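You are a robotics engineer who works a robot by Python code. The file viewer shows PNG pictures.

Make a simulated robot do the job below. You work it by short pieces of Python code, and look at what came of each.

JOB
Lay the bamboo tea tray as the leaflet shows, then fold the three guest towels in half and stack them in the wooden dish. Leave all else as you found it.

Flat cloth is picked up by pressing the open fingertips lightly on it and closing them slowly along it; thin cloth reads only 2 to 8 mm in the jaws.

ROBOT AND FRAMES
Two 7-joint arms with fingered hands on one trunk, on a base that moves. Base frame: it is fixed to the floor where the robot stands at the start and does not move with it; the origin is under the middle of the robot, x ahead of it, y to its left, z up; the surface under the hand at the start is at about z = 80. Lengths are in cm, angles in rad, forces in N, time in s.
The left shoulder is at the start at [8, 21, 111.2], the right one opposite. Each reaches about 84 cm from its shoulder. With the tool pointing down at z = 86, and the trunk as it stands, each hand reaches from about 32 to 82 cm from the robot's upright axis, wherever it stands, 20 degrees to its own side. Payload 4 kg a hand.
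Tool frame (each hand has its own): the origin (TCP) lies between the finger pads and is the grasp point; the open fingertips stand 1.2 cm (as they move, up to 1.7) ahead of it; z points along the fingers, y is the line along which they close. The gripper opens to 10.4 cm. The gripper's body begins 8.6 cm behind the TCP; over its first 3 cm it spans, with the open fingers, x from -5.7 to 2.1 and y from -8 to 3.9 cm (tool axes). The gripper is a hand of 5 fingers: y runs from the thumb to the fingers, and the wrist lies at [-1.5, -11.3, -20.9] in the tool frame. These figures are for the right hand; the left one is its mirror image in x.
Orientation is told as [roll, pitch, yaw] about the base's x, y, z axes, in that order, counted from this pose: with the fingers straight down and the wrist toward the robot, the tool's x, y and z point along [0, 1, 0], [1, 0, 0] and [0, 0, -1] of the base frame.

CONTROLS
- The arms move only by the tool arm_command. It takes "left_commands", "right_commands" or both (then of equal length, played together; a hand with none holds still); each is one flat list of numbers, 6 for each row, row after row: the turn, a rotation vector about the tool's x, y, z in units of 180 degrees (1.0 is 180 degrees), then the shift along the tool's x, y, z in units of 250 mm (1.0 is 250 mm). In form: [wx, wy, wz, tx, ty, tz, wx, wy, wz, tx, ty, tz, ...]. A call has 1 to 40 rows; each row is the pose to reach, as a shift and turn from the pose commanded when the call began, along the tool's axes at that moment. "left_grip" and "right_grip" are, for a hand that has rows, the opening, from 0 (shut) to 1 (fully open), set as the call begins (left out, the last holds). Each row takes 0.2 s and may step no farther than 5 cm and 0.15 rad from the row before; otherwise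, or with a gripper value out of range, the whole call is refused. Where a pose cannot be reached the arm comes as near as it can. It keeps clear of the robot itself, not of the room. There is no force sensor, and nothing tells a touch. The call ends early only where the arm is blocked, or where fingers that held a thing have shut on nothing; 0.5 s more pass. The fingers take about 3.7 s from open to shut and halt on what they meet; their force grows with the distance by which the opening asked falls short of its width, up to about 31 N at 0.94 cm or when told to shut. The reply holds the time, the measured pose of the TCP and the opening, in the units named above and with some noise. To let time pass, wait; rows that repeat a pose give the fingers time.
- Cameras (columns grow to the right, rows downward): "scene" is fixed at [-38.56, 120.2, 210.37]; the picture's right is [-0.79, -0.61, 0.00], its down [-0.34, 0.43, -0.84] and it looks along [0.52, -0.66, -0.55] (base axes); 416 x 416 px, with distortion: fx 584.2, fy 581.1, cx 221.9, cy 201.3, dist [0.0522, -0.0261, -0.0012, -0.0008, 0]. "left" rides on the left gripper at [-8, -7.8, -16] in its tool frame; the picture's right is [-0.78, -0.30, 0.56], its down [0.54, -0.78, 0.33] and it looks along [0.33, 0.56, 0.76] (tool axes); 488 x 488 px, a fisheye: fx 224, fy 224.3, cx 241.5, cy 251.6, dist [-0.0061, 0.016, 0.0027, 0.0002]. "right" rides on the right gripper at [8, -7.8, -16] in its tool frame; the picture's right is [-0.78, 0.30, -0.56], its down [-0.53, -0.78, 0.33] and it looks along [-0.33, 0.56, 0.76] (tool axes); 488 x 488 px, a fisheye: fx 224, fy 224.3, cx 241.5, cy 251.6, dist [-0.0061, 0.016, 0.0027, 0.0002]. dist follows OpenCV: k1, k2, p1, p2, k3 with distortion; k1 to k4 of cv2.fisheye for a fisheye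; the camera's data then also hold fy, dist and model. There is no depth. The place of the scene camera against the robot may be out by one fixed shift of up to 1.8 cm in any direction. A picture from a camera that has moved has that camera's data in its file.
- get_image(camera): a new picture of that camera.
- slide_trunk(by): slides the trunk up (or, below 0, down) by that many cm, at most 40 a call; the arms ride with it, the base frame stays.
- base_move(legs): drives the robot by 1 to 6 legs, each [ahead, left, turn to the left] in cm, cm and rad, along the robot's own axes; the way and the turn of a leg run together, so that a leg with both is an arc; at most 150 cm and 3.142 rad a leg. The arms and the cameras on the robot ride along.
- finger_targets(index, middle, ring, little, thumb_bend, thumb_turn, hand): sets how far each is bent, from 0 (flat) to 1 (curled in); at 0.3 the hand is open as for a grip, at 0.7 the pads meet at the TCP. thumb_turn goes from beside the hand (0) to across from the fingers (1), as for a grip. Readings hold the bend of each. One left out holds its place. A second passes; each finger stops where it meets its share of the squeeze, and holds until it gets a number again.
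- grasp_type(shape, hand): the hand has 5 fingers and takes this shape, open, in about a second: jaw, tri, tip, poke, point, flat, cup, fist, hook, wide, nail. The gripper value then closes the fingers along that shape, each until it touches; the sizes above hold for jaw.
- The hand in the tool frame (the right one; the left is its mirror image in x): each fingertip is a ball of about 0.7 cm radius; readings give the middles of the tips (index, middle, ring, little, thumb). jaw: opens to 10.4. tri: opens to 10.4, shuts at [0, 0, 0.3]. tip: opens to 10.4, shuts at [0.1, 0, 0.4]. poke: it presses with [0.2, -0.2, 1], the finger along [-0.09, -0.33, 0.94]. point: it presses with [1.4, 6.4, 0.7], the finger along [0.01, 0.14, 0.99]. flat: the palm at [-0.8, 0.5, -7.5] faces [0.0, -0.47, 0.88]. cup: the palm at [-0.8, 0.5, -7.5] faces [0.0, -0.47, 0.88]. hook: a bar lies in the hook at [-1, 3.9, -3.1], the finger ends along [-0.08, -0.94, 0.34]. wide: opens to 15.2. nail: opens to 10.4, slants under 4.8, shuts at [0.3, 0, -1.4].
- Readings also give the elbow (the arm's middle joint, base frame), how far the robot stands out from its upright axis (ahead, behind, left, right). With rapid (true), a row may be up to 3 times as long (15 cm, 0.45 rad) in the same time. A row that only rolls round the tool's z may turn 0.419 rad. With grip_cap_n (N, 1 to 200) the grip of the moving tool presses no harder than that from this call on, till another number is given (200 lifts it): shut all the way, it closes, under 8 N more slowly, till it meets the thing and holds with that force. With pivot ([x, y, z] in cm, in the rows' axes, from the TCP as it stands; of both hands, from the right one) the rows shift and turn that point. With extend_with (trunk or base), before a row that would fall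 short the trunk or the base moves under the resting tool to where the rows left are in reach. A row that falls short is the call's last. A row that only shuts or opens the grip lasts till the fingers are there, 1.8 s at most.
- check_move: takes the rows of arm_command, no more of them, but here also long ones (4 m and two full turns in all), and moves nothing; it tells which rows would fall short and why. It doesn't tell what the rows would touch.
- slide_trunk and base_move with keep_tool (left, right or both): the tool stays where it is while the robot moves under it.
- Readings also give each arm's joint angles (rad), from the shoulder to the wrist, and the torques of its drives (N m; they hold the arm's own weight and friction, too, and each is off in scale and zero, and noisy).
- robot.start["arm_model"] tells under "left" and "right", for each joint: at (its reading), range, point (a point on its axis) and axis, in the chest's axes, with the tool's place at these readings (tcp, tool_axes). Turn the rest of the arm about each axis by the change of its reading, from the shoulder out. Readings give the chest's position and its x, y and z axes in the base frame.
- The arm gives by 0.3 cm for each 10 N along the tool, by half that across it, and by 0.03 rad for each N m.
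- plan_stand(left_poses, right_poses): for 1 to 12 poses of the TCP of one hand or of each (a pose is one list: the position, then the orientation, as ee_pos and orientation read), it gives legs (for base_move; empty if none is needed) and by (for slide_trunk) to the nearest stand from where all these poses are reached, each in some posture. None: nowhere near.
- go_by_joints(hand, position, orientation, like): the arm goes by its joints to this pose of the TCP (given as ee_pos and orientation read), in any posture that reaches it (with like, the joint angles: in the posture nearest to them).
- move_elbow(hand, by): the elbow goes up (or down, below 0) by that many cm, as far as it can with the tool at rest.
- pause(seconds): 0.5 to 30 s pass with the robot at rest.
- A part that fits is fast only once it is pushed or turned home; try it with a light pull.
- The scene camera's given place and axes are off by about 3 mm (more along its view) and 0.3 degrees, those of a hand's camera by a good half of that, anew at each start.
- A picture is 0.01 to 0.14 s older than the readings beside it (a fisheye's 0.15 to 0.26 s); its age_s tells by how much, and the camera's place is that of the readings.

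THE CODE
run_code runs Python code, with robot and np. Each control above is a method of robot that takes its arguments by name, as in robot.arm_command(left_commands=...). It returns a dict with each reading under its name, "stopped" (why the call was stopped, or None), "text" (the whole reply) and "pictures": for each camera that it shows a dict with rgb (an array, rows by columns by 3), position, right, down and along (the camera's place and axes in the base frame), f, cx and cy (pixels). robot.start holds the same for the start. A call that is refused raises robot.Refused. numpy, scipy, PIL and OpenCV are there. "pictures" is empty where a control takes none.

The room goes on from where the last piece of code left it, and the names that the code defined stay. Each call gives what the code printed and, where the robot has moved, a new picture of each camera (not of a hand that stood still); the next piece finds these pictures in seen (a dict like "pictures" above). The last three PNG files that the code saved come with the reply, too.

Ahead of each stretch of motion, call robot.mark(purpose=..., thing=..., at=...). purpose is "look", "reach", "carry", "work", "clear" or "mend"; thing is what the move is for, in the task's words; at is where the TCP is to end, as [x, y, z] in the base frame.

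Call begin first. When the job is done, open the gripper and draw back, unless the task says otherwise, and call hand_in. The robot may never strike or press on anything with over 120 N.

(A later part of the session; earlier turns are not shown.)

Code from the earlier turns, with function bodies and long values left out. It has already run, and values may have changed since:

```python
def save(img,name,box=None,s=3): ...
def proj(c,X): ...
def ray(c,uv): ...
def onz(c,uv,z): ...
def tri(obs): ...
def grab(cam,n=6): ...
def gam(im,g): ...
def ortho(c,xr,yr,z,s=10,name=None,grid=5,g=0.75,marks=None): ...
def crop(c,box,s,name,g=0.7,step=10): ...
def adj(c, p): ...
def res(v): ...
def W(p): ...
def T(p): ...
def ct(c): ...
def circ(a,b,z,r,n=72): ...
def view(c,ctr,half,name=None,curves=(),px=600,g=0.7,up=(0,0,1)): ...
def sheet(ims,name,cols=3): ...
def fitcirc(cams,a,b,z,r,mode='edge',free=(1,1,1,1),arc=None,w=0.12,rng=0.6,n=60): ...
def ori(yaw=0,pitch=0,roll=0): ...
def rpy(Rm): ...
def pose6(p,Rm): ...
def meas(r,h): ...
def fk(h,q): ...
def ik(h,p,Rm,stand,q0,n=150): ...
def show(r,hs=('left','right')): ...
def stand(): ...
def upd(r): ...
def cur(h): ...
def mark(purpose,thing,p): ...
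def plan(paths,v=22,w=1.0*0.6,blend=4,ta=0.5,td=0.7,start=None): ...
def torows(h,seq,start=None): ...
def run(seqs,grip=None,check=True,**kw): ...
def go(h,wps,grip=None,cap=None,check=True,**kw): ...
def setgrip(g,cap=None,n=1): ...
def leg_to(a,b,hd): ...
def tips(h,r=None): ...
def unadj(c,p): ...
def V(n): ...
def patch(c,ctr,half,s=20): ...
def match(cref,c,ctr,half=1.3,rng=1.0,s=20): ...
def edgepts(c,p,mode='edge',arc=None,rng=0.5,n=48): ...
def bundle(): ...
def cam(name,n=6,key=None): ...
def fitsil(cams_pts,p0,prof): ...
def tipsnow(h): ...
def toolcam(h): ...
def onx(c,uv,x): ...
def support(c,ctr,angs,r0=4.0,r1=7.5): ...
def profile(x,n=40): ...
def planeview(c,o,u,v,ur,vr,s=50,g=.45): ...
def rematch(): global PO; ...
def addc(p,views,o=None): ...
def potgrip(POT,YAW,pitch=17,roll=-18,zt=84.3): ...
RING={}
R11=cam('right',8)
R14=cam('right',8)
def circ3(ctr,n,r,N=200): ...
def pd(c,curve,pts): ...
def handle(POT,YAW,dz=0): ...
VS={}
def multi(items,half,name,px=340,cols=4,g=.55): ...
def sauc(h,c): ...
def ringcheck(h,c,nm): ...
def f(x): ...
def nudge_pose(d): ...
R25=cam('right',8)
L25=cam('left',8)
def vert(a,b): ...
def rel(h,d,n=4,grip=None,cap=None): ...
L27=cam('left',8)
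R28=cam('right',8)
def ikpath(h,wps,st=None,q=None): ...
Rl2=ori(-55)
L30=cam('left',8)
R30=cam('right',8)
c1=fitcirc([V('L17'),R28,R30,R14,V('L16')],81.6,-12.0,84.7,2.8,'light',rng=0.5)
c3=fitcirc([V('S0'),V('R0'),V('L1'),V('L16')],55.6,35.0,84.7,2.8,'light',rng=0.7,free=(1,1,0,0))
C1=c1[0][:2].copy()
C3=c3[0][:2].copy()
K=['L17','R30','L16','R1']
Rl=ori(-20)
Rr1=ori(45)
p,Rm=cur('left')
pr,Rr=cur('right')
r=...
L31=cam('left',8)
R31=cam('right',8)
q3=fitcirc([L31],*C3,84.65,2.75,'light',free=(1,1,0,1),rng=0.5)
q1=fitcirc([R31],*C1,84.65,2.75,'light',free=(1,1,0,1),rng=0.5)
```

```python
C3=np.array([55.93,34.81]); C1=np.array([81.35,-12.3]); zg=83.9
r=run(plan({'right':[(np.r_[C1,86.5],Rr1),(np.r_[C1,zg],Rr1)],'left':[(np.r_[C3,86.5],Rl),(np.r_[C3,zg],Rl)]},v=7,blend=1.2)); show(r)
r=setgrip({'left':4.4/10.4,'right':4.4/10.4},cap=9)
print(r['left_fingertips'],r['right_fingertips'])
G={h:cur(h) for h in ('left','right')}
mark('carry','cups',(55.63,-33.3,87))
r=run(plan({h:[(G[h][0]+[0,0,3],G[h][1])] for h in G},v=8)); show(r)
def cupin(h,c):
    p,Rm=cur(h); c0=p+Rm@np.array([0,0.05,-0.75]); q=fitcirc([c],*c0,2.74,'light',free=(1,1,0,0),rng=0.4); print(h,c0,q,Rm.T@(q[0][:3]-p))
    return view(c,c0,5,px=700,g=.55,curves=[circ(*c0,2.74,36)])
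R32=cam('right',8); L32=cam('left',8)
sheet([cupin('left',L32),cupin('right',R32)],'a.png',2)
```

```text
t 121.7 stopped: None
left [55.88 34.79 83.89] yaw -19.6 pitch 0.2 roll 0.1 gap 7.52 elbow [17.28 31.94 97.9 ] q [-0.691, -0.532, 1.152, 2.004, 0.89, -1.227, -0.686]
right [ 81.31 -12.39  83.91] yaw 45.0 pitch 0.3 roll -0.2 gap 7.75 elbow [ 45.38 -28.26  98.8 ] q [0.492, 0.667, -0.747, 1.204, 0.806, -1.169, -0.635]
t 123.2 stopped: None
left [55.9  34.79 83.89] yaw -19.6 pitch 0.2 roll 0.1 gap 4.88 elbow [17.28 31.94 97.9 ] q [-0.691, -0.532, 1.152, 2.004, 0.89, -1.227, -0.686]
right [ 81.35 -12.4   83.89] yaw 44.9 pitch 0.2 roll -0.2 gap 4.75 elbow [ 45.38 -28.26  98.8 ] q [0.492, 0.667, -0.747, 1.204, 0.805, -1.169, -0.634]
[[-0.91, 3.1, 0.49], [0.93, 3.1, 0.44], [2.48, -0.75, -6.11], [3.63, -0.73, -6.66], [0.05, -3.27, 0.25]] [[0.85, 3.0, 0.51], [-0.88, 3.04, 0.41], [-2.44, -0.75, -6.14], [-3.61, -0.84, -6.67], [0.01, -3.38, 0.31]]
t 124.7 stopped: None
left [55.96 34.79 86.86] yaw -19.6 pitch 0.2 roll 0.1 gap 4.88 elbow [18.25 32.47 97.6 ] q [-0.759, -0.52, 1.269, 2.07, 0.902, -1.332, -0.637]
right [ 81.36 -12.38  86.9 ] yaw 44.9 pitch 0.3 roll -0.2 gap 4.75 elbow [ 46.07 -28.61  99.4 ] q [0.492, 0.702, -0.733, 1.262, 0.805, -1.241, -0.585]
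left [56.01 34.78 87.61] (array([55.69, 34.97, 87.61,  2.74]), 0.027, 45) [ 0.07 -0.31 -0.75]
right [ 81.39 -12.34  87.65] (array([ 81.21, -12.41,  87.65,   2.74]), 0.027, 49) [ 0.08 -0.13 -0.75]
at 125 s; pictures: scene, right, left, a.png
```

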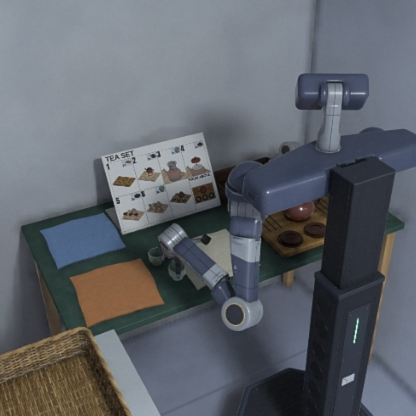

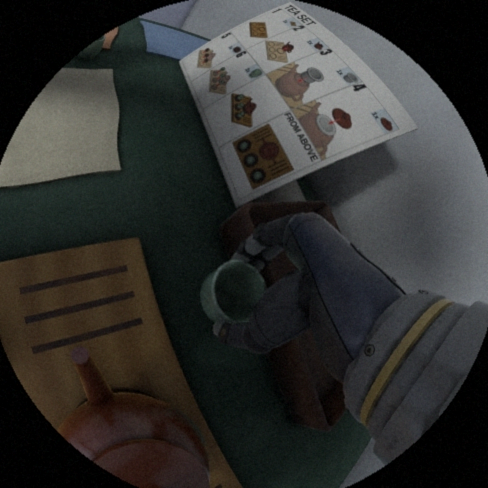

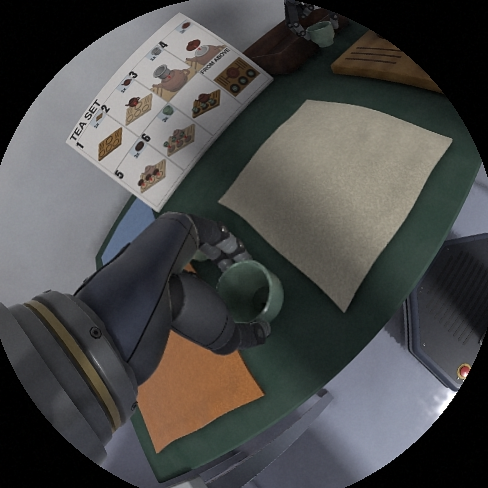

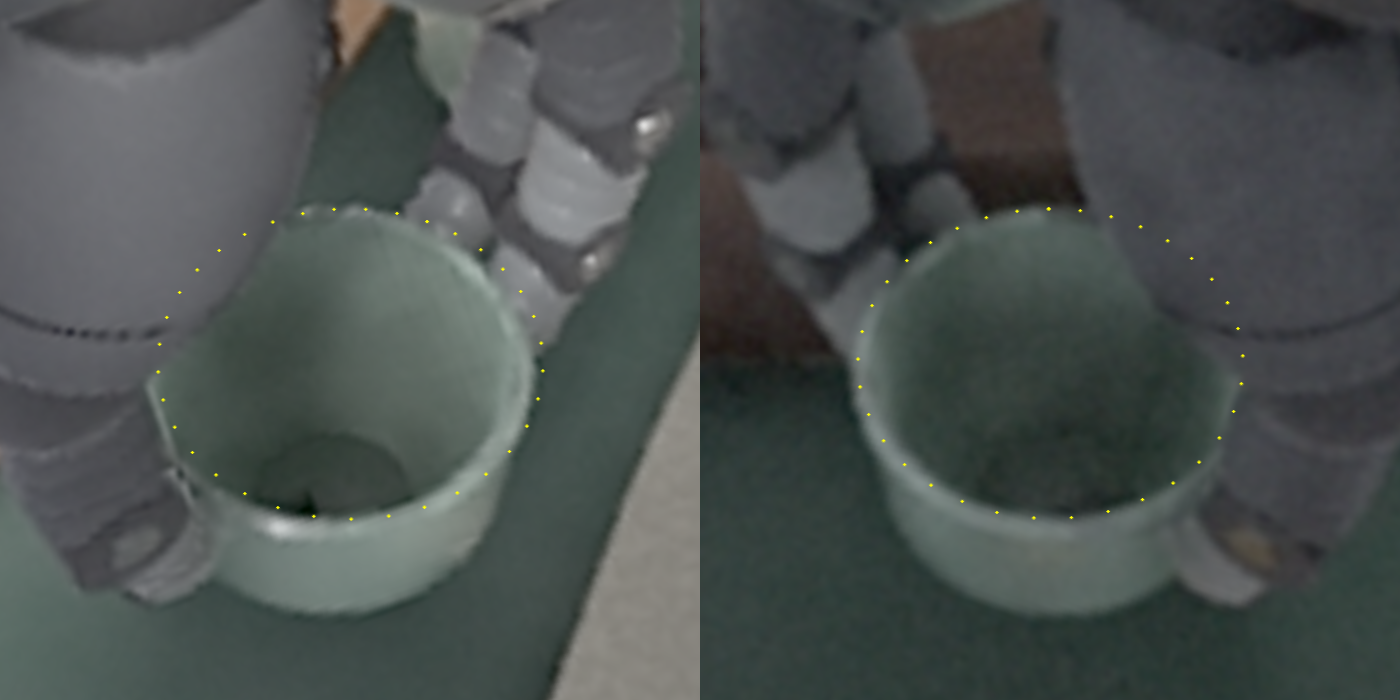

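```python
offc={}
for h,c in (('left',L32),('right',R32)):
    p,Rm=cur(h); c0=p+Rm@np.array([0,-0.2,-0.75]); q=fitcirc([c],*c0,2.74,'light',free=(1,1,0,0),rng=0.3); offc[h]=Rm.T@(q[0][:3]-p)
print(offc)
SR={}
for nm,cs_ in {'L':[L25,L27,L30],'R':[R25,R28,R30,L30]}.items():
    q=fitcirc(cs_,*RING[nm][:2],83.5,2.01,rng=0.4); print(nm,q,[fitcirc([c],*RING[nm][:2],83.5,2.01,rng=0.4,free=(1,1,0,0))[0][:2] for c in cs_]); SR[nm]=q[0]
sheet([view(c,np.r_[RING[nm][:2],83],6,px=460,g=.55,curves=[circ(*SR[nm][:2],83.5,4.0,36)]) for nm,c in (('L',L25),('L',L30),('L',L27),('R',R28),('R',R30),('R',L30))],'a.png',3)
```

```text
{'left': array([ 0.08, -0.31, -0.75]), 'right': array([ 0.07, -0.14, -0.75])}
L (array([ 55.81, -10.39,  83.55,   2.02]), 0.037, 180) [array([ 55.83, -10.43]), array([ 55.77, -10.42]), array([ 55.68, -10.19])]
R (array([ 55.61, -33.06,  83.56,   2.03]), 0.037, 240) [array([ 55.61, -33.1 ]), array([ 55.65, -33.07]), array([ 55.51, -33.11]), array([ 55.75, -32.93])]
at 125 s; pictures: a.png
```

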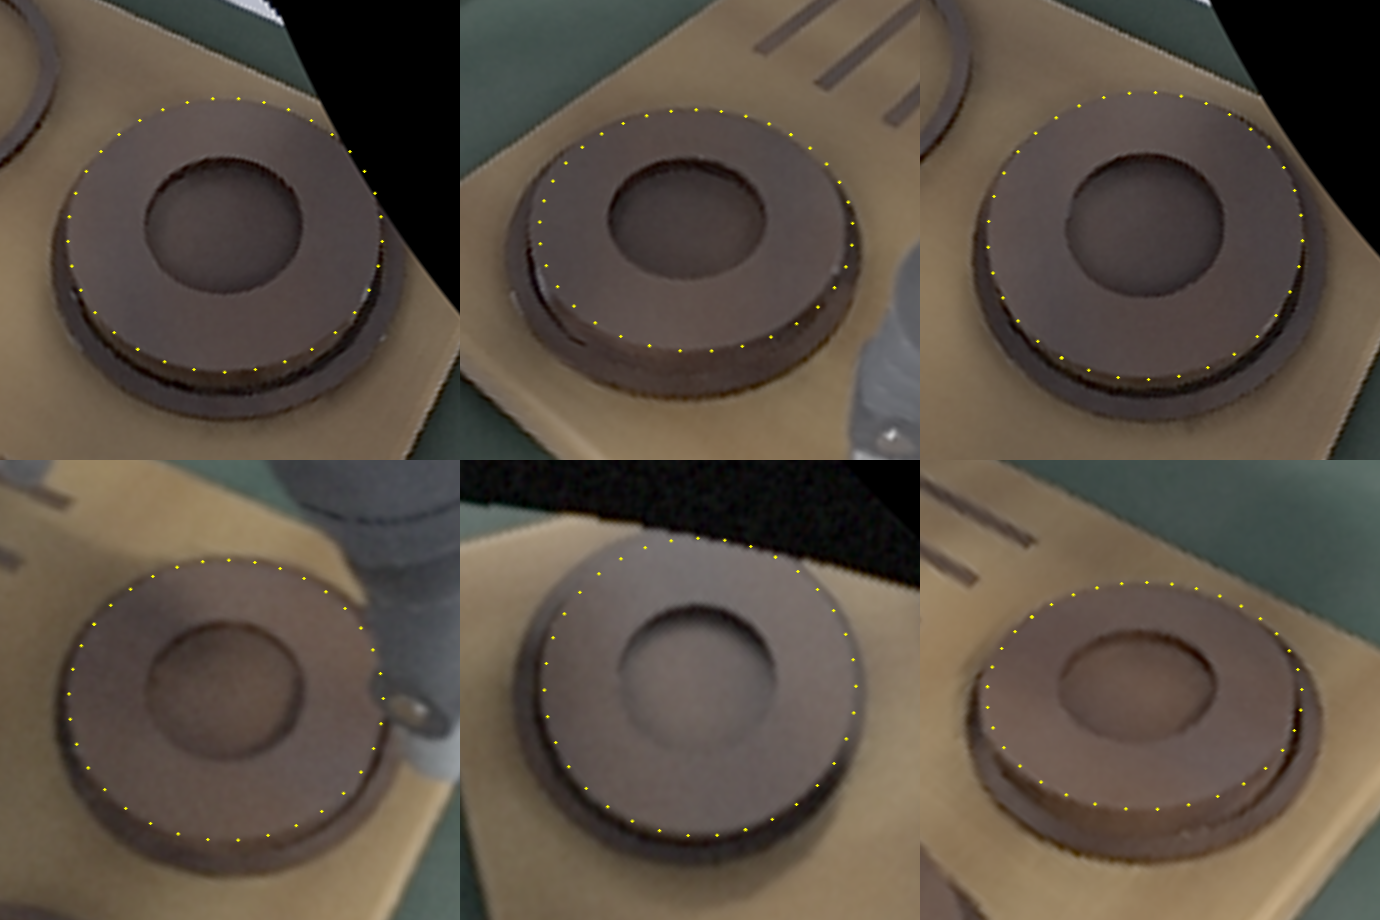

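```python
Rs=ori(-10); Rl2=ori(-35)
def cuppose(h,xy,Rm,z):
    p=np.r_[xy,0]-Rm@offc[h]; p[2]=z; return p
pr_=cuppose('right',[55.62,-33.08],Rs,88.6); pl_=cuppose('left',[55.72,-10.28],Rl2,88.6)
p,Rm=cur('left'); pr,Rr=cur('right')
mark('carry','cups',pr_-[0,0,1.6])
r=run(plan({'left':[(p+[0,-2,4],Rm),(np.r_[55.8,12,92],ori(-28)),(pl_+[0,0,3.5],Rl2),(pl_,Rl2)],
 'right':[(pr+[0,-2,11],Rr),(np.r_[69,-30,99],ori(15)),(pr_+[0,0,6],Rs),(pr_,Rs)]},v=[16,22,20,10],blend=4)); show(r)
def cupcheck(h,c,xy):
    p,Rm=cur(h); c0=p+Rm@offc[h]; q=fitcirc([c],*c0,2.74,'light',free=(1,1,0,0),rng=0.3)[0]
    d=c['position']-c0; az=np.degrees(np.arctan2(d[1],d[0]))
    s=fitcirc([c],*xy,83.53,4.0,free=(1,1,0,0),arc=[(az-90,az+90)],rng=0.25); print(h,'cup',q,'saucer',s)
    return view(c,np.r_[xy,85],6.5,px=700,g=.55,curves=[circ(*xy,83.53,2.01,36),circ(*xy,83.53,4.0,48),circ(c0[0],c0[1],c0[2]-4.65,1.7,24)])
R33=cam('right',8); L33=cam('left',8)
sheet([cupcheck('left',L33,[55.72,-10.28]),cupcheck('right',R33,[55.62,-33.08]),view(R33,(55.7,-10.3,85),6,px=700,g=.55),view(L33,(55.6,-33.1,85),6,px=700,g=.55,curves=[vert(55.62,-33.08)])],'a.png',2)
```

```text
t 129.5 stopped: None
left [ 55.81 -10.49  88.63] yaw -35.1 pitch -0.0 roll -0.4 gap 4.85 elbow [30.94 17.14 93.8 ] q [-1.393, 0.262, 0.461, 1.826, -0.29, -1.428, 0.246]
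right [ 55.82 -33.29  88.71] yaw -9.6 pitch -0.3 roll -0.3 gap 4.75 elbow [ 28.15 -13.03  93.9 ] q [1.295, -0.15, -0.461, 2.197, 0.319, -1.545, -0.614]
left cup [ 55.69 -10.14  89.38   2.74] saucer (array([ 55.2 , -10.31,  83.53,   4.  ]), 0.041, 30)
right cup [ 55.67 -33.14  89.46   2.74] saucer (array([ 55.58, -33.02,  83.53,   4.  ]), 0.036, 30)
at 130 s; pictures: scene, right, left, a.png
```

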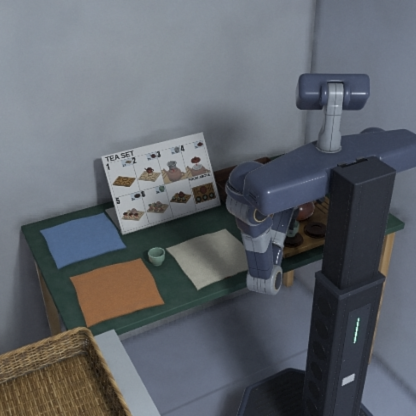

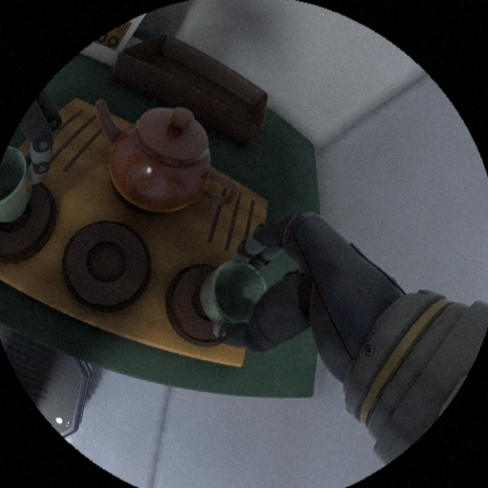

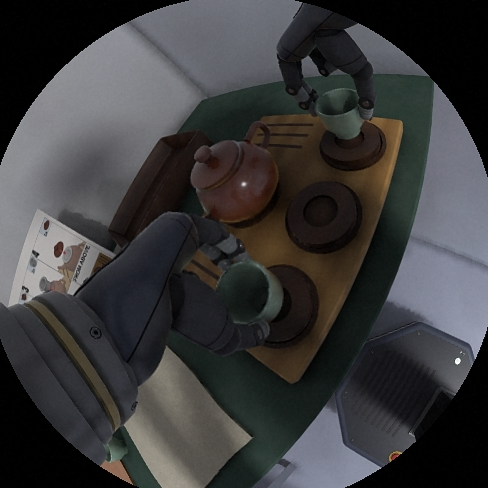

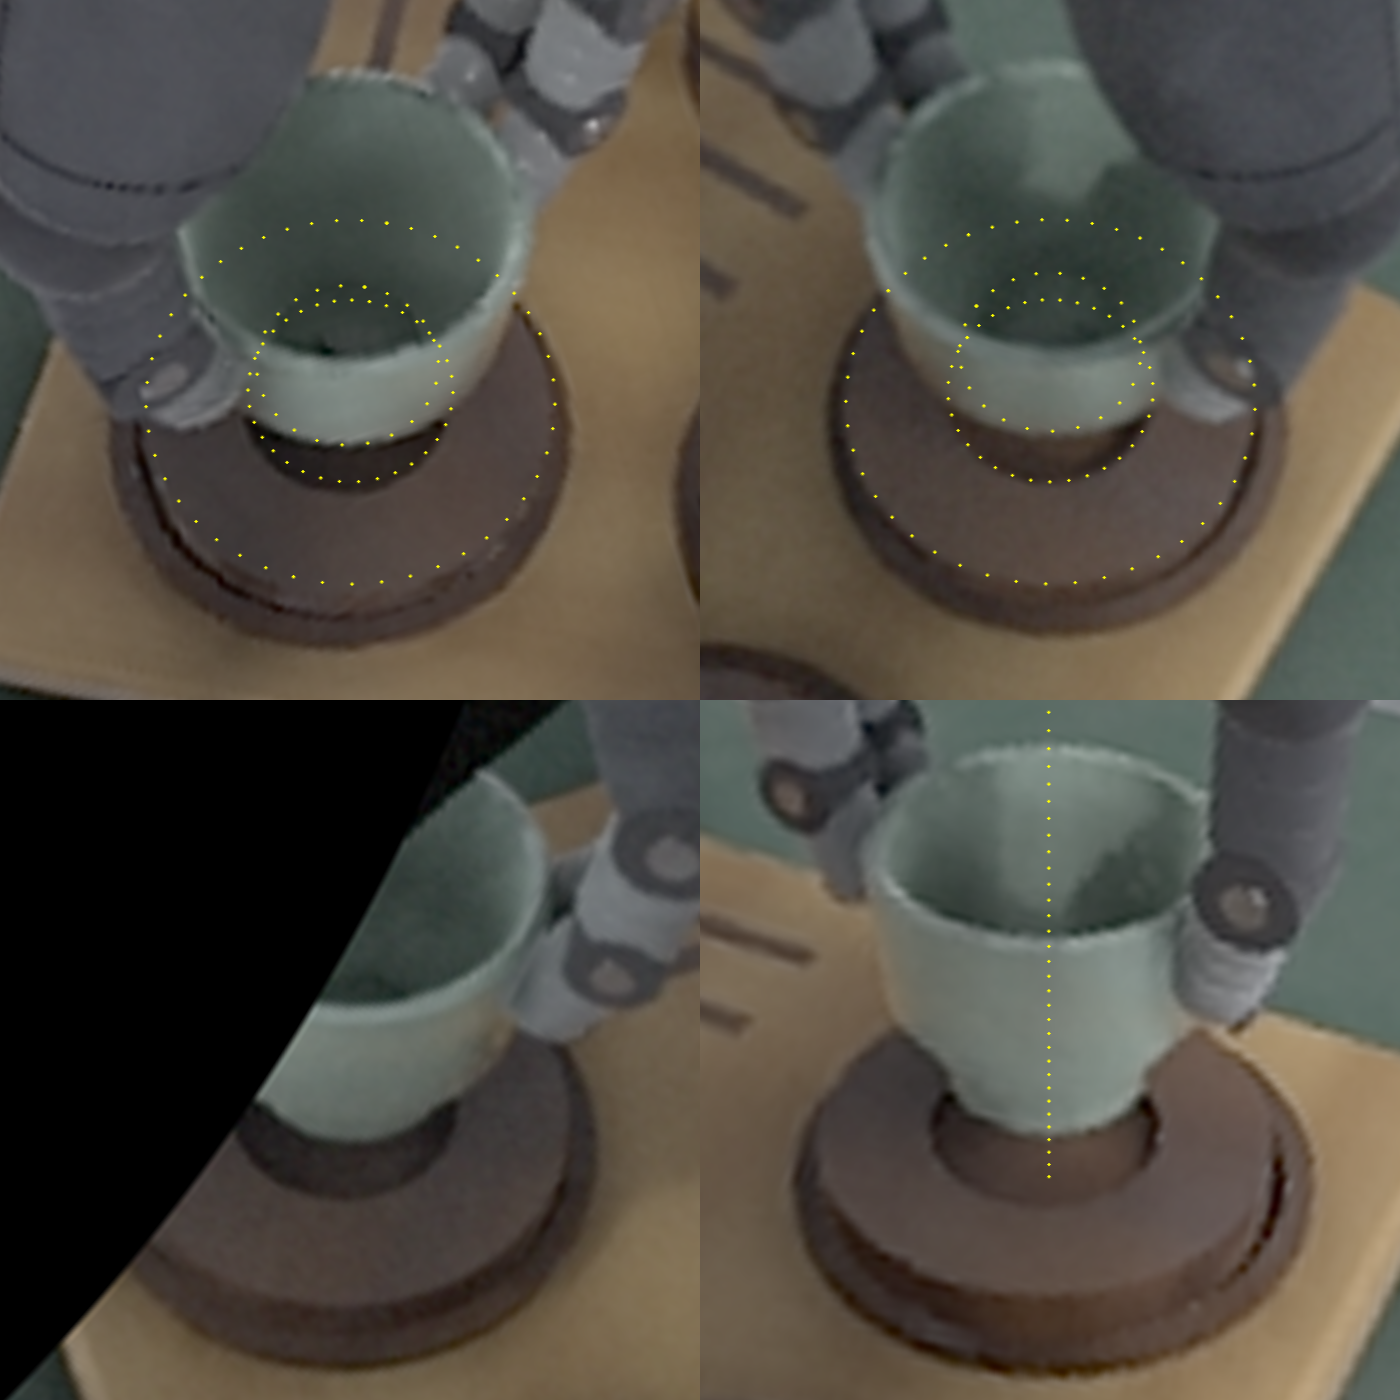

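```python
pr2=pr_+[0.02,0,0]; pr2[2]=87.02; pl2=pl_+[-0.15,0.03,0]; pl2[2]=87.02
r=run(plan({'right':[(pr2+[0,0,1],Rs),(pr2,Rs)],'left':[(pl2+[0,0,1],Rl2),(pl2,Rl2)]},v=3,blend=0.3)); show(r)
R34=cam('right',6); L34=cam('left',6)
sheet([cupcheck('left',L34,[55.62,-10.25]),cupcheck('right',R34,[55.62,-33.08]),view(R34,(55.7,-10.3,85),6,px=700,g=.55),view(L34,(55.6,-33.1,85),6,px=700,g=.55)],'a.png',2)
```

```text
t 131.2 stopped: None
left [ 55.8  -10.48  87.01] yaw -35.1 pitch -0.2 roll 0.1 gap 4.85 elbow [30.81 17.95 93.6 ] q [-1.396, 0.234, 0.457, 1.794, -0.29, -1.382, 0.267]
right [ 55.76 -33.12  87.  ] yaw -10.1 pitch 0.2 roll 0.1 gap 4.75 elbow [ 28.08 -11.1   94.3 ] q [1.363, -0.215, -0.496, 2.168, 0.316, -1.475, -0.677]
left cup [ 55.6  -10.18  87.76   2.74] saucer (array([ 55.49, -10.31,  83.53,   4.  ]), 0.04, 30)
right cup [ 55.61 -33.    87.75   2.74] saucer (array([ 55.41, -33.03,  83.53,   4.  ]), 0.088, 30)
at 131 s; pictures: scene, right, left, a.png
```

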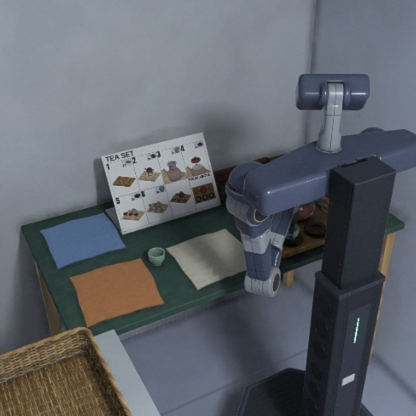

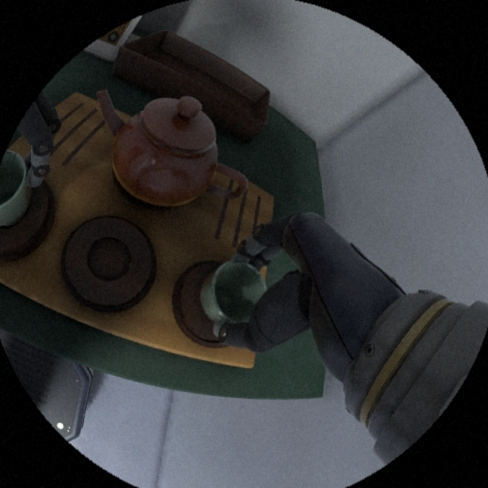

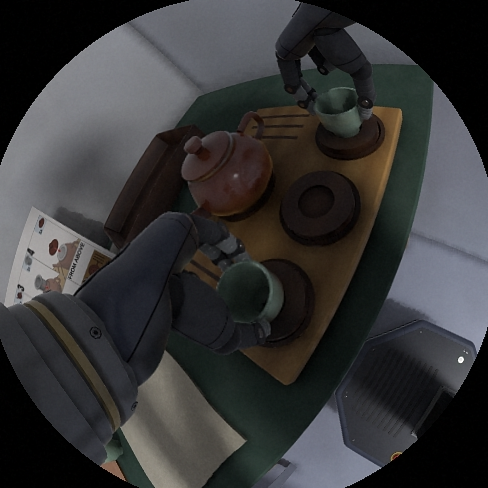

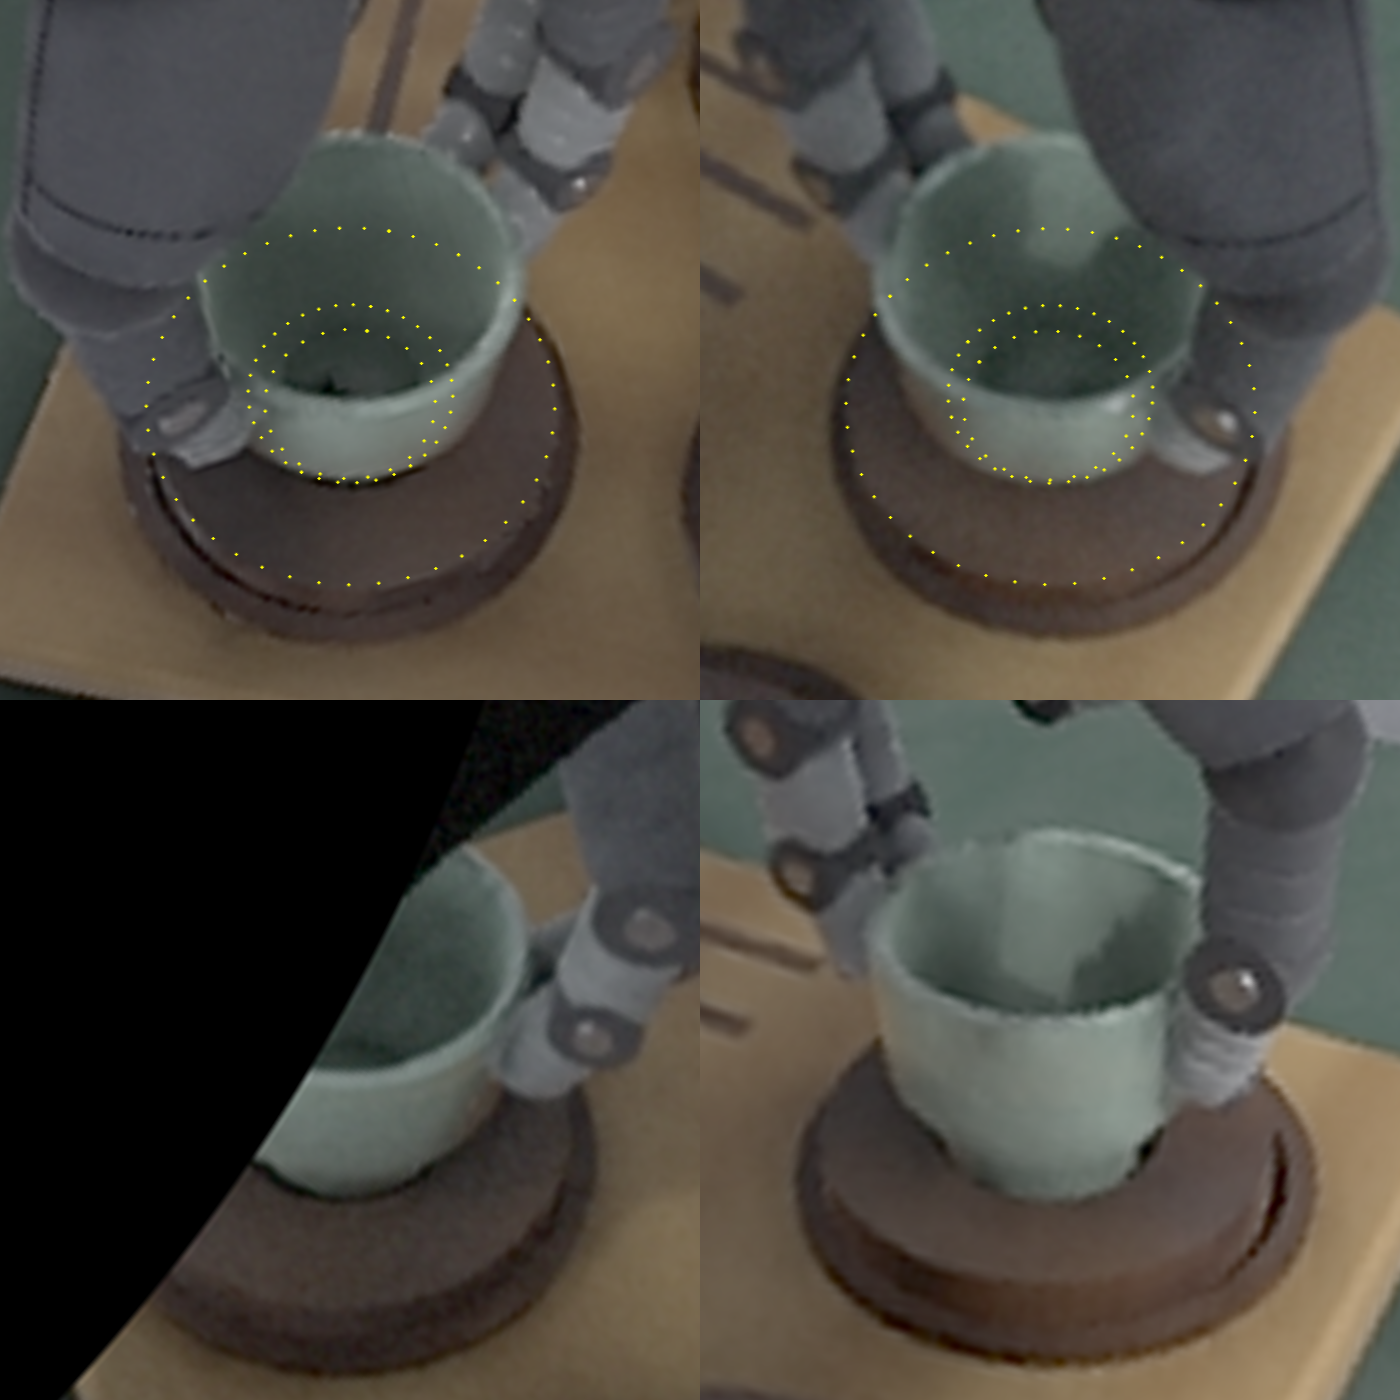

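```python
mark('clear','cups',(55.7,-10.4,94))
r=setgrip({'left':7.6/10.4,'right':7.6/10.4})
C2=np.array([69.7,36.35]); Rl=ori(-20)
p,Rm=cur('left'); pr,Rr=cur('right')
mark('reach','cup',np.r_[C2,83.9])
r=run(plan({'left':[(p+[0,0,7],Rm),(np.r_[C2+[-2,-6],94],Rl),(np.r_[C2,89],Rl)],
 'right':[(pr+[0,0,7],Rr),(np.r_[68,-43,97],ori(0)),(np.r_[68,-43,97],ori(0))]},v=[14,25,12],blend=3.5)); show(r)
L35=cam('left',8); R35=cam('right',8)
q2=fitcirc([L35],*C2,84.65,2.75,'light',free=(1,1,0,1),rng=0.5); print(q2)
qm=fitcirc([L33,L34,R33,R34],*RING['M'][:2],83.53,2.01,rng=0.4); print(qm,[fitcirc([c],*RING['M'][:2],83.53,2.01,rng=0.4,free=(1,1,0,0))[0][:2] for c in (L33,L34,R33,R34)])
sheet([view(L35,np.r_[C2,83],6,px=700,g=.6,curves=[circ(*q2[0],36)]),view(R35,(60,-30,85),13,px=700,g=.6)],'a.png',2)
```

```text
t 132.7 stopped: None
left [ 55.8  -10.48  87.05] yaw -35.1 pitch -0.1 roll 0.1 gap 7.72 elbow [30.72 17.91 93.6 ] q [-1.396, 0.234, 0.457, 1.796, -0.291, -1.382, 0.267]
right [ 55.77 -33.12  87.05] yaw -10.1 pitch 0.2 roll 0.1 gap 7.72 elbow [ 28.08 -11.1   94.3 ] q [1.361, -0.213, -0.496, 2.168, 0.316, -1.477, -0.675]
t 136.6 stopped: None
left [69.62 36.37 89.11] yaw -19.8 pitch 0.1 roll 0.0 gap 7.72 elbow [44.28 19.29 96.7 ] q [-0.162, 0.522, 0.986, 1.707, 0.162, -1.731, -1.115]
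right [ 67.97 -42.96  97.  ] yaw -0.3 pitch -0.0 roll -0.1 gap 7.72 elbow [ 36.21 -34.27  98.1 ] q [1.166, 0.635, -0.517, 1.702, 0.668, -1.642, -0.382]
(array([69.61, 36.44, 84.65,  2.75]), 0.018, 60)
(array([ 55.52, -21.66,  83.38,   2.04]), 0.035, 240) [array([ 55.41, -21.5 ]), array([ 55.46, -21.66]), array([ 55.49, -21.65]), array([ 55.46, -21.72])]
at 137 s; pictures: scene, right, left, a.png
```

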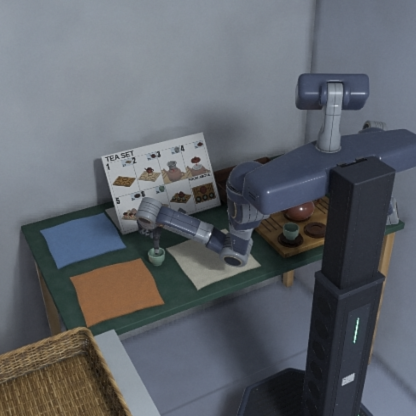

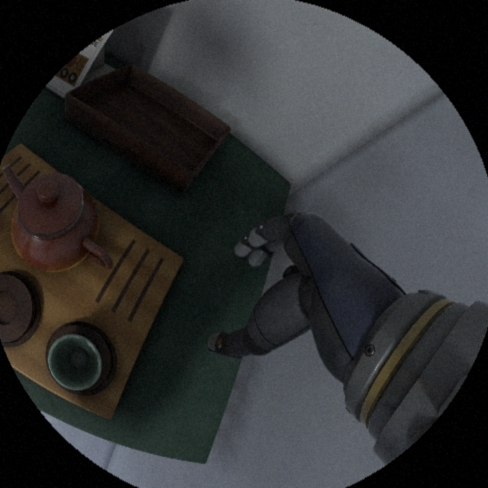

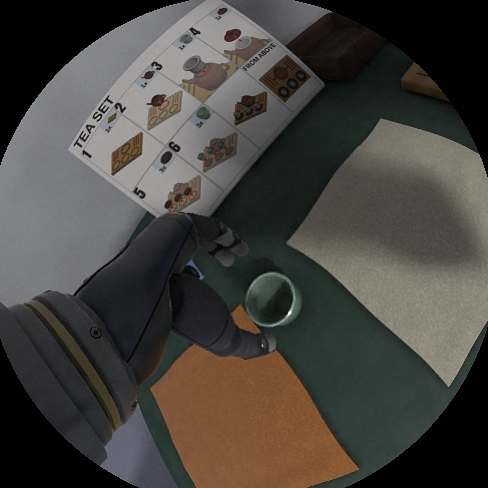

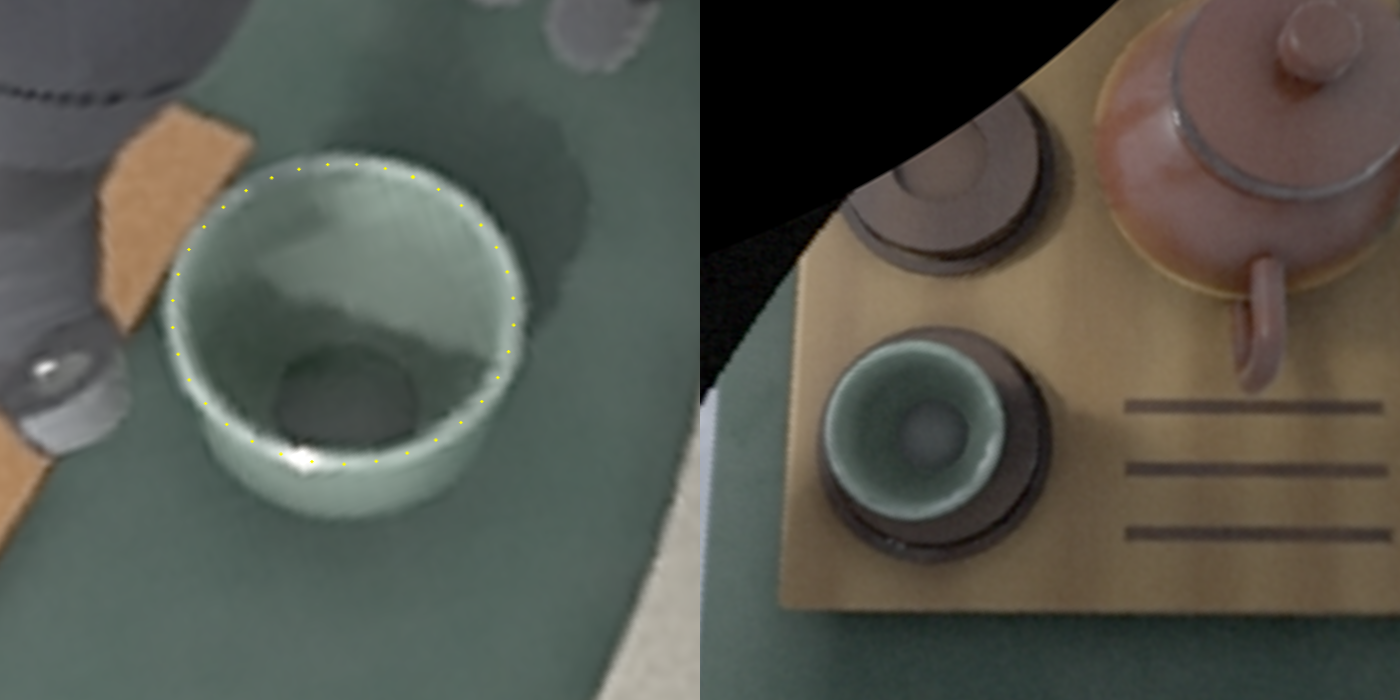

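```python
C2=q2[0][:2].copy()
r=go('left',[(np.r_[C2,86.5],Rl),(np.r_[C2,83.9],Rl)],v=7,blend=1.2)
r=setgrip({'left':4.4/10.4},cap=9); print(r['left_fingertips'])
Rl2=ori(-48); MC=np.array([55.48,-21.64]); offc['left']=np.array([0.05,-0.2,-0.75])
pl_=cuppose('left',MC,Rl2,88.6)
mark('carry','cup',pl_-[0,0,1.6])
p,Rm=cur('left')
r=go('left',[(p+[0,0,7],Rm),(np.r_[56,2,94.5],ori(-40)),(pl_+[0,0,5.8],Rl2),(pl_,Rl2)],v=[14,24,18,10],blend=3)
L36=cam('left',8); R36=cam('right',8)
sheet([cupcheck('left',L36,MC),view(R36,np.r_[MC,85],6,px=700,g=.55,curves=[vert(*MC)])],'a.png',2)
```

```text
t 138.3 stopped: None
left [69.63 36.49 83.86] yaw -20.3 pitch -0.0 roll 0.0 gap 7.72 elbow [41.73 19.39 95.5 ] q [-0.187, 0.428, 1.016, 1.606, 0.234, -1.58, -1.154]
t 139.8 stopped: None
left [69.63 36.5  83.87] yaw -20.3 pitch -0.0 roll 0.0 gap 4.82 elbow [41.73 19.39 95.5 ] q [-0.187, 0.428, 1.016, 1.607, 0.234, -1.58, -1.154]
[[-0.92, 3.0, 0.39], [0.9, 3.0, 0.41], [2.51, -0.69, -6.03], [3.59, -0.79, -6.64], [-0.01, -3.31, 0.27]]
t 144.6 stopped: None
left [ 55.69 -21.96  88.46] yaw -47.7 pitch -0.2 roll -0.3 gap 4.79 elbow [32.93  9.5  96.6 ] q [-1.354, 0.541, 0.379, 1.447, -0.276, -1.307, 0.117]
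left cup [ 55.46 -21.78  89.21   2.74] saucer (array([ 55.15, -21.67,  83.53,   4.  ]), 0.036, 30)
at 145 s; pictures: scene, left, a.png
```

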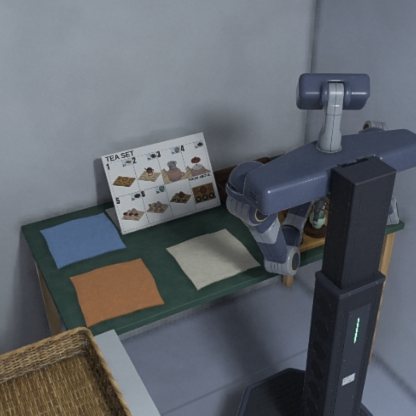

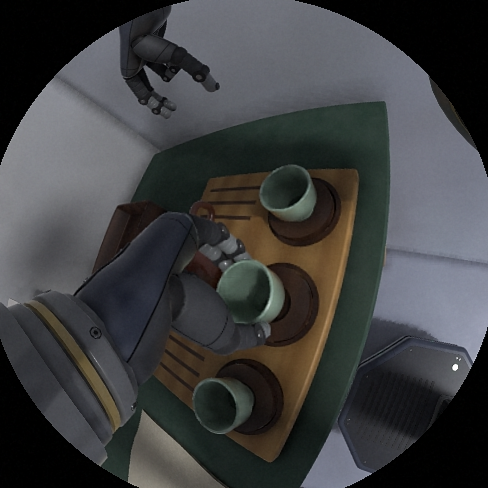

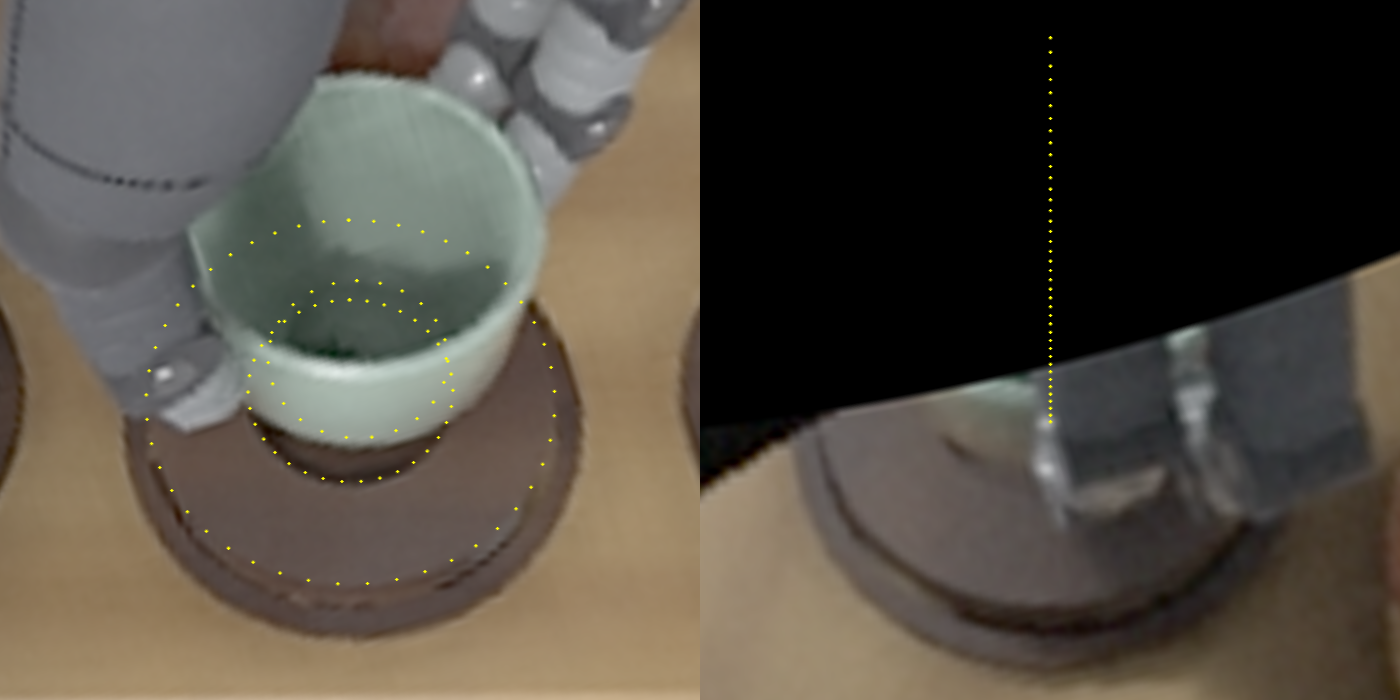

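```python
pl2=pl_+[0.0,0.06,0]; pl2[2]=87.0
r=go('left',[(pl2+[0,0,1],Rl2),(pl2,Rl2)],v=3,blend=0.3)
L37=cam('left',4); im1=cupcheck('left',L37,MC)
mark('clear','cup',(55.7,-15,97))
r=setgrip({'left':7.6/10.4})
p,Rm=cur('left')
r=go('left',[(p+[0,0,7],Rm),(np.r_[58,-4,98],ori(-25))],v=[14,20],blend=3.5)
L38=cam('left',8); R38=cam('right',8); S38=cam('scene',8)
sheet([im1,view(L38,(60,-22,85),17,px=700,g=.6)],'a.png',2)
sheet([view(R11,(20,75,88),45,px=700,g=.8),view(L31,(40,65,70),35,px=700,g=.8),view(L38,(15,2,20),35,px=700,g=.7),view(V('L1'),(35,68,75),30,px=700,g=.8)],'b.png',2)
```

```text
t 145.9 stopped: None
left [ 55.59 -21.74  87.09] yaw -48.1 pitch -0.0 roll 0.4 gap 4.79 elbow [32.8  10.31 96.2 ] q [-1.356, 0.511, 0.374, 1.436, -0.274, -1.269, 0.12]
left cup [ 55.38 -21.55  87.84   2.74] saucer (array([ 55.45, -21.7 ,  83.53,   4.  ]), 0.039, 30)
t 147.4 stopped: None
left [ 55.65 -21.71  87.03] yaw -48.1 pitch -0.0 roll 0.3 gap 7.59 elbow [32.8  10.31 96.2 ] q [-1.356, 0.51, 0.374, 1.435, -0.272, -1.267, 0.119]
t 149.8 stopped: None
left [58.01 -3.97 98.02] yaw -25.2 pitch 0.1 roll -0.2 gap 7.59 elbow [32.79 12.6  95.2 ] q [-1.292, 0.424, 0.49, 2.061, -0.401, -1.773, 0.122]
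at 150 s; pictures: scene, left, a.png, b.png
```

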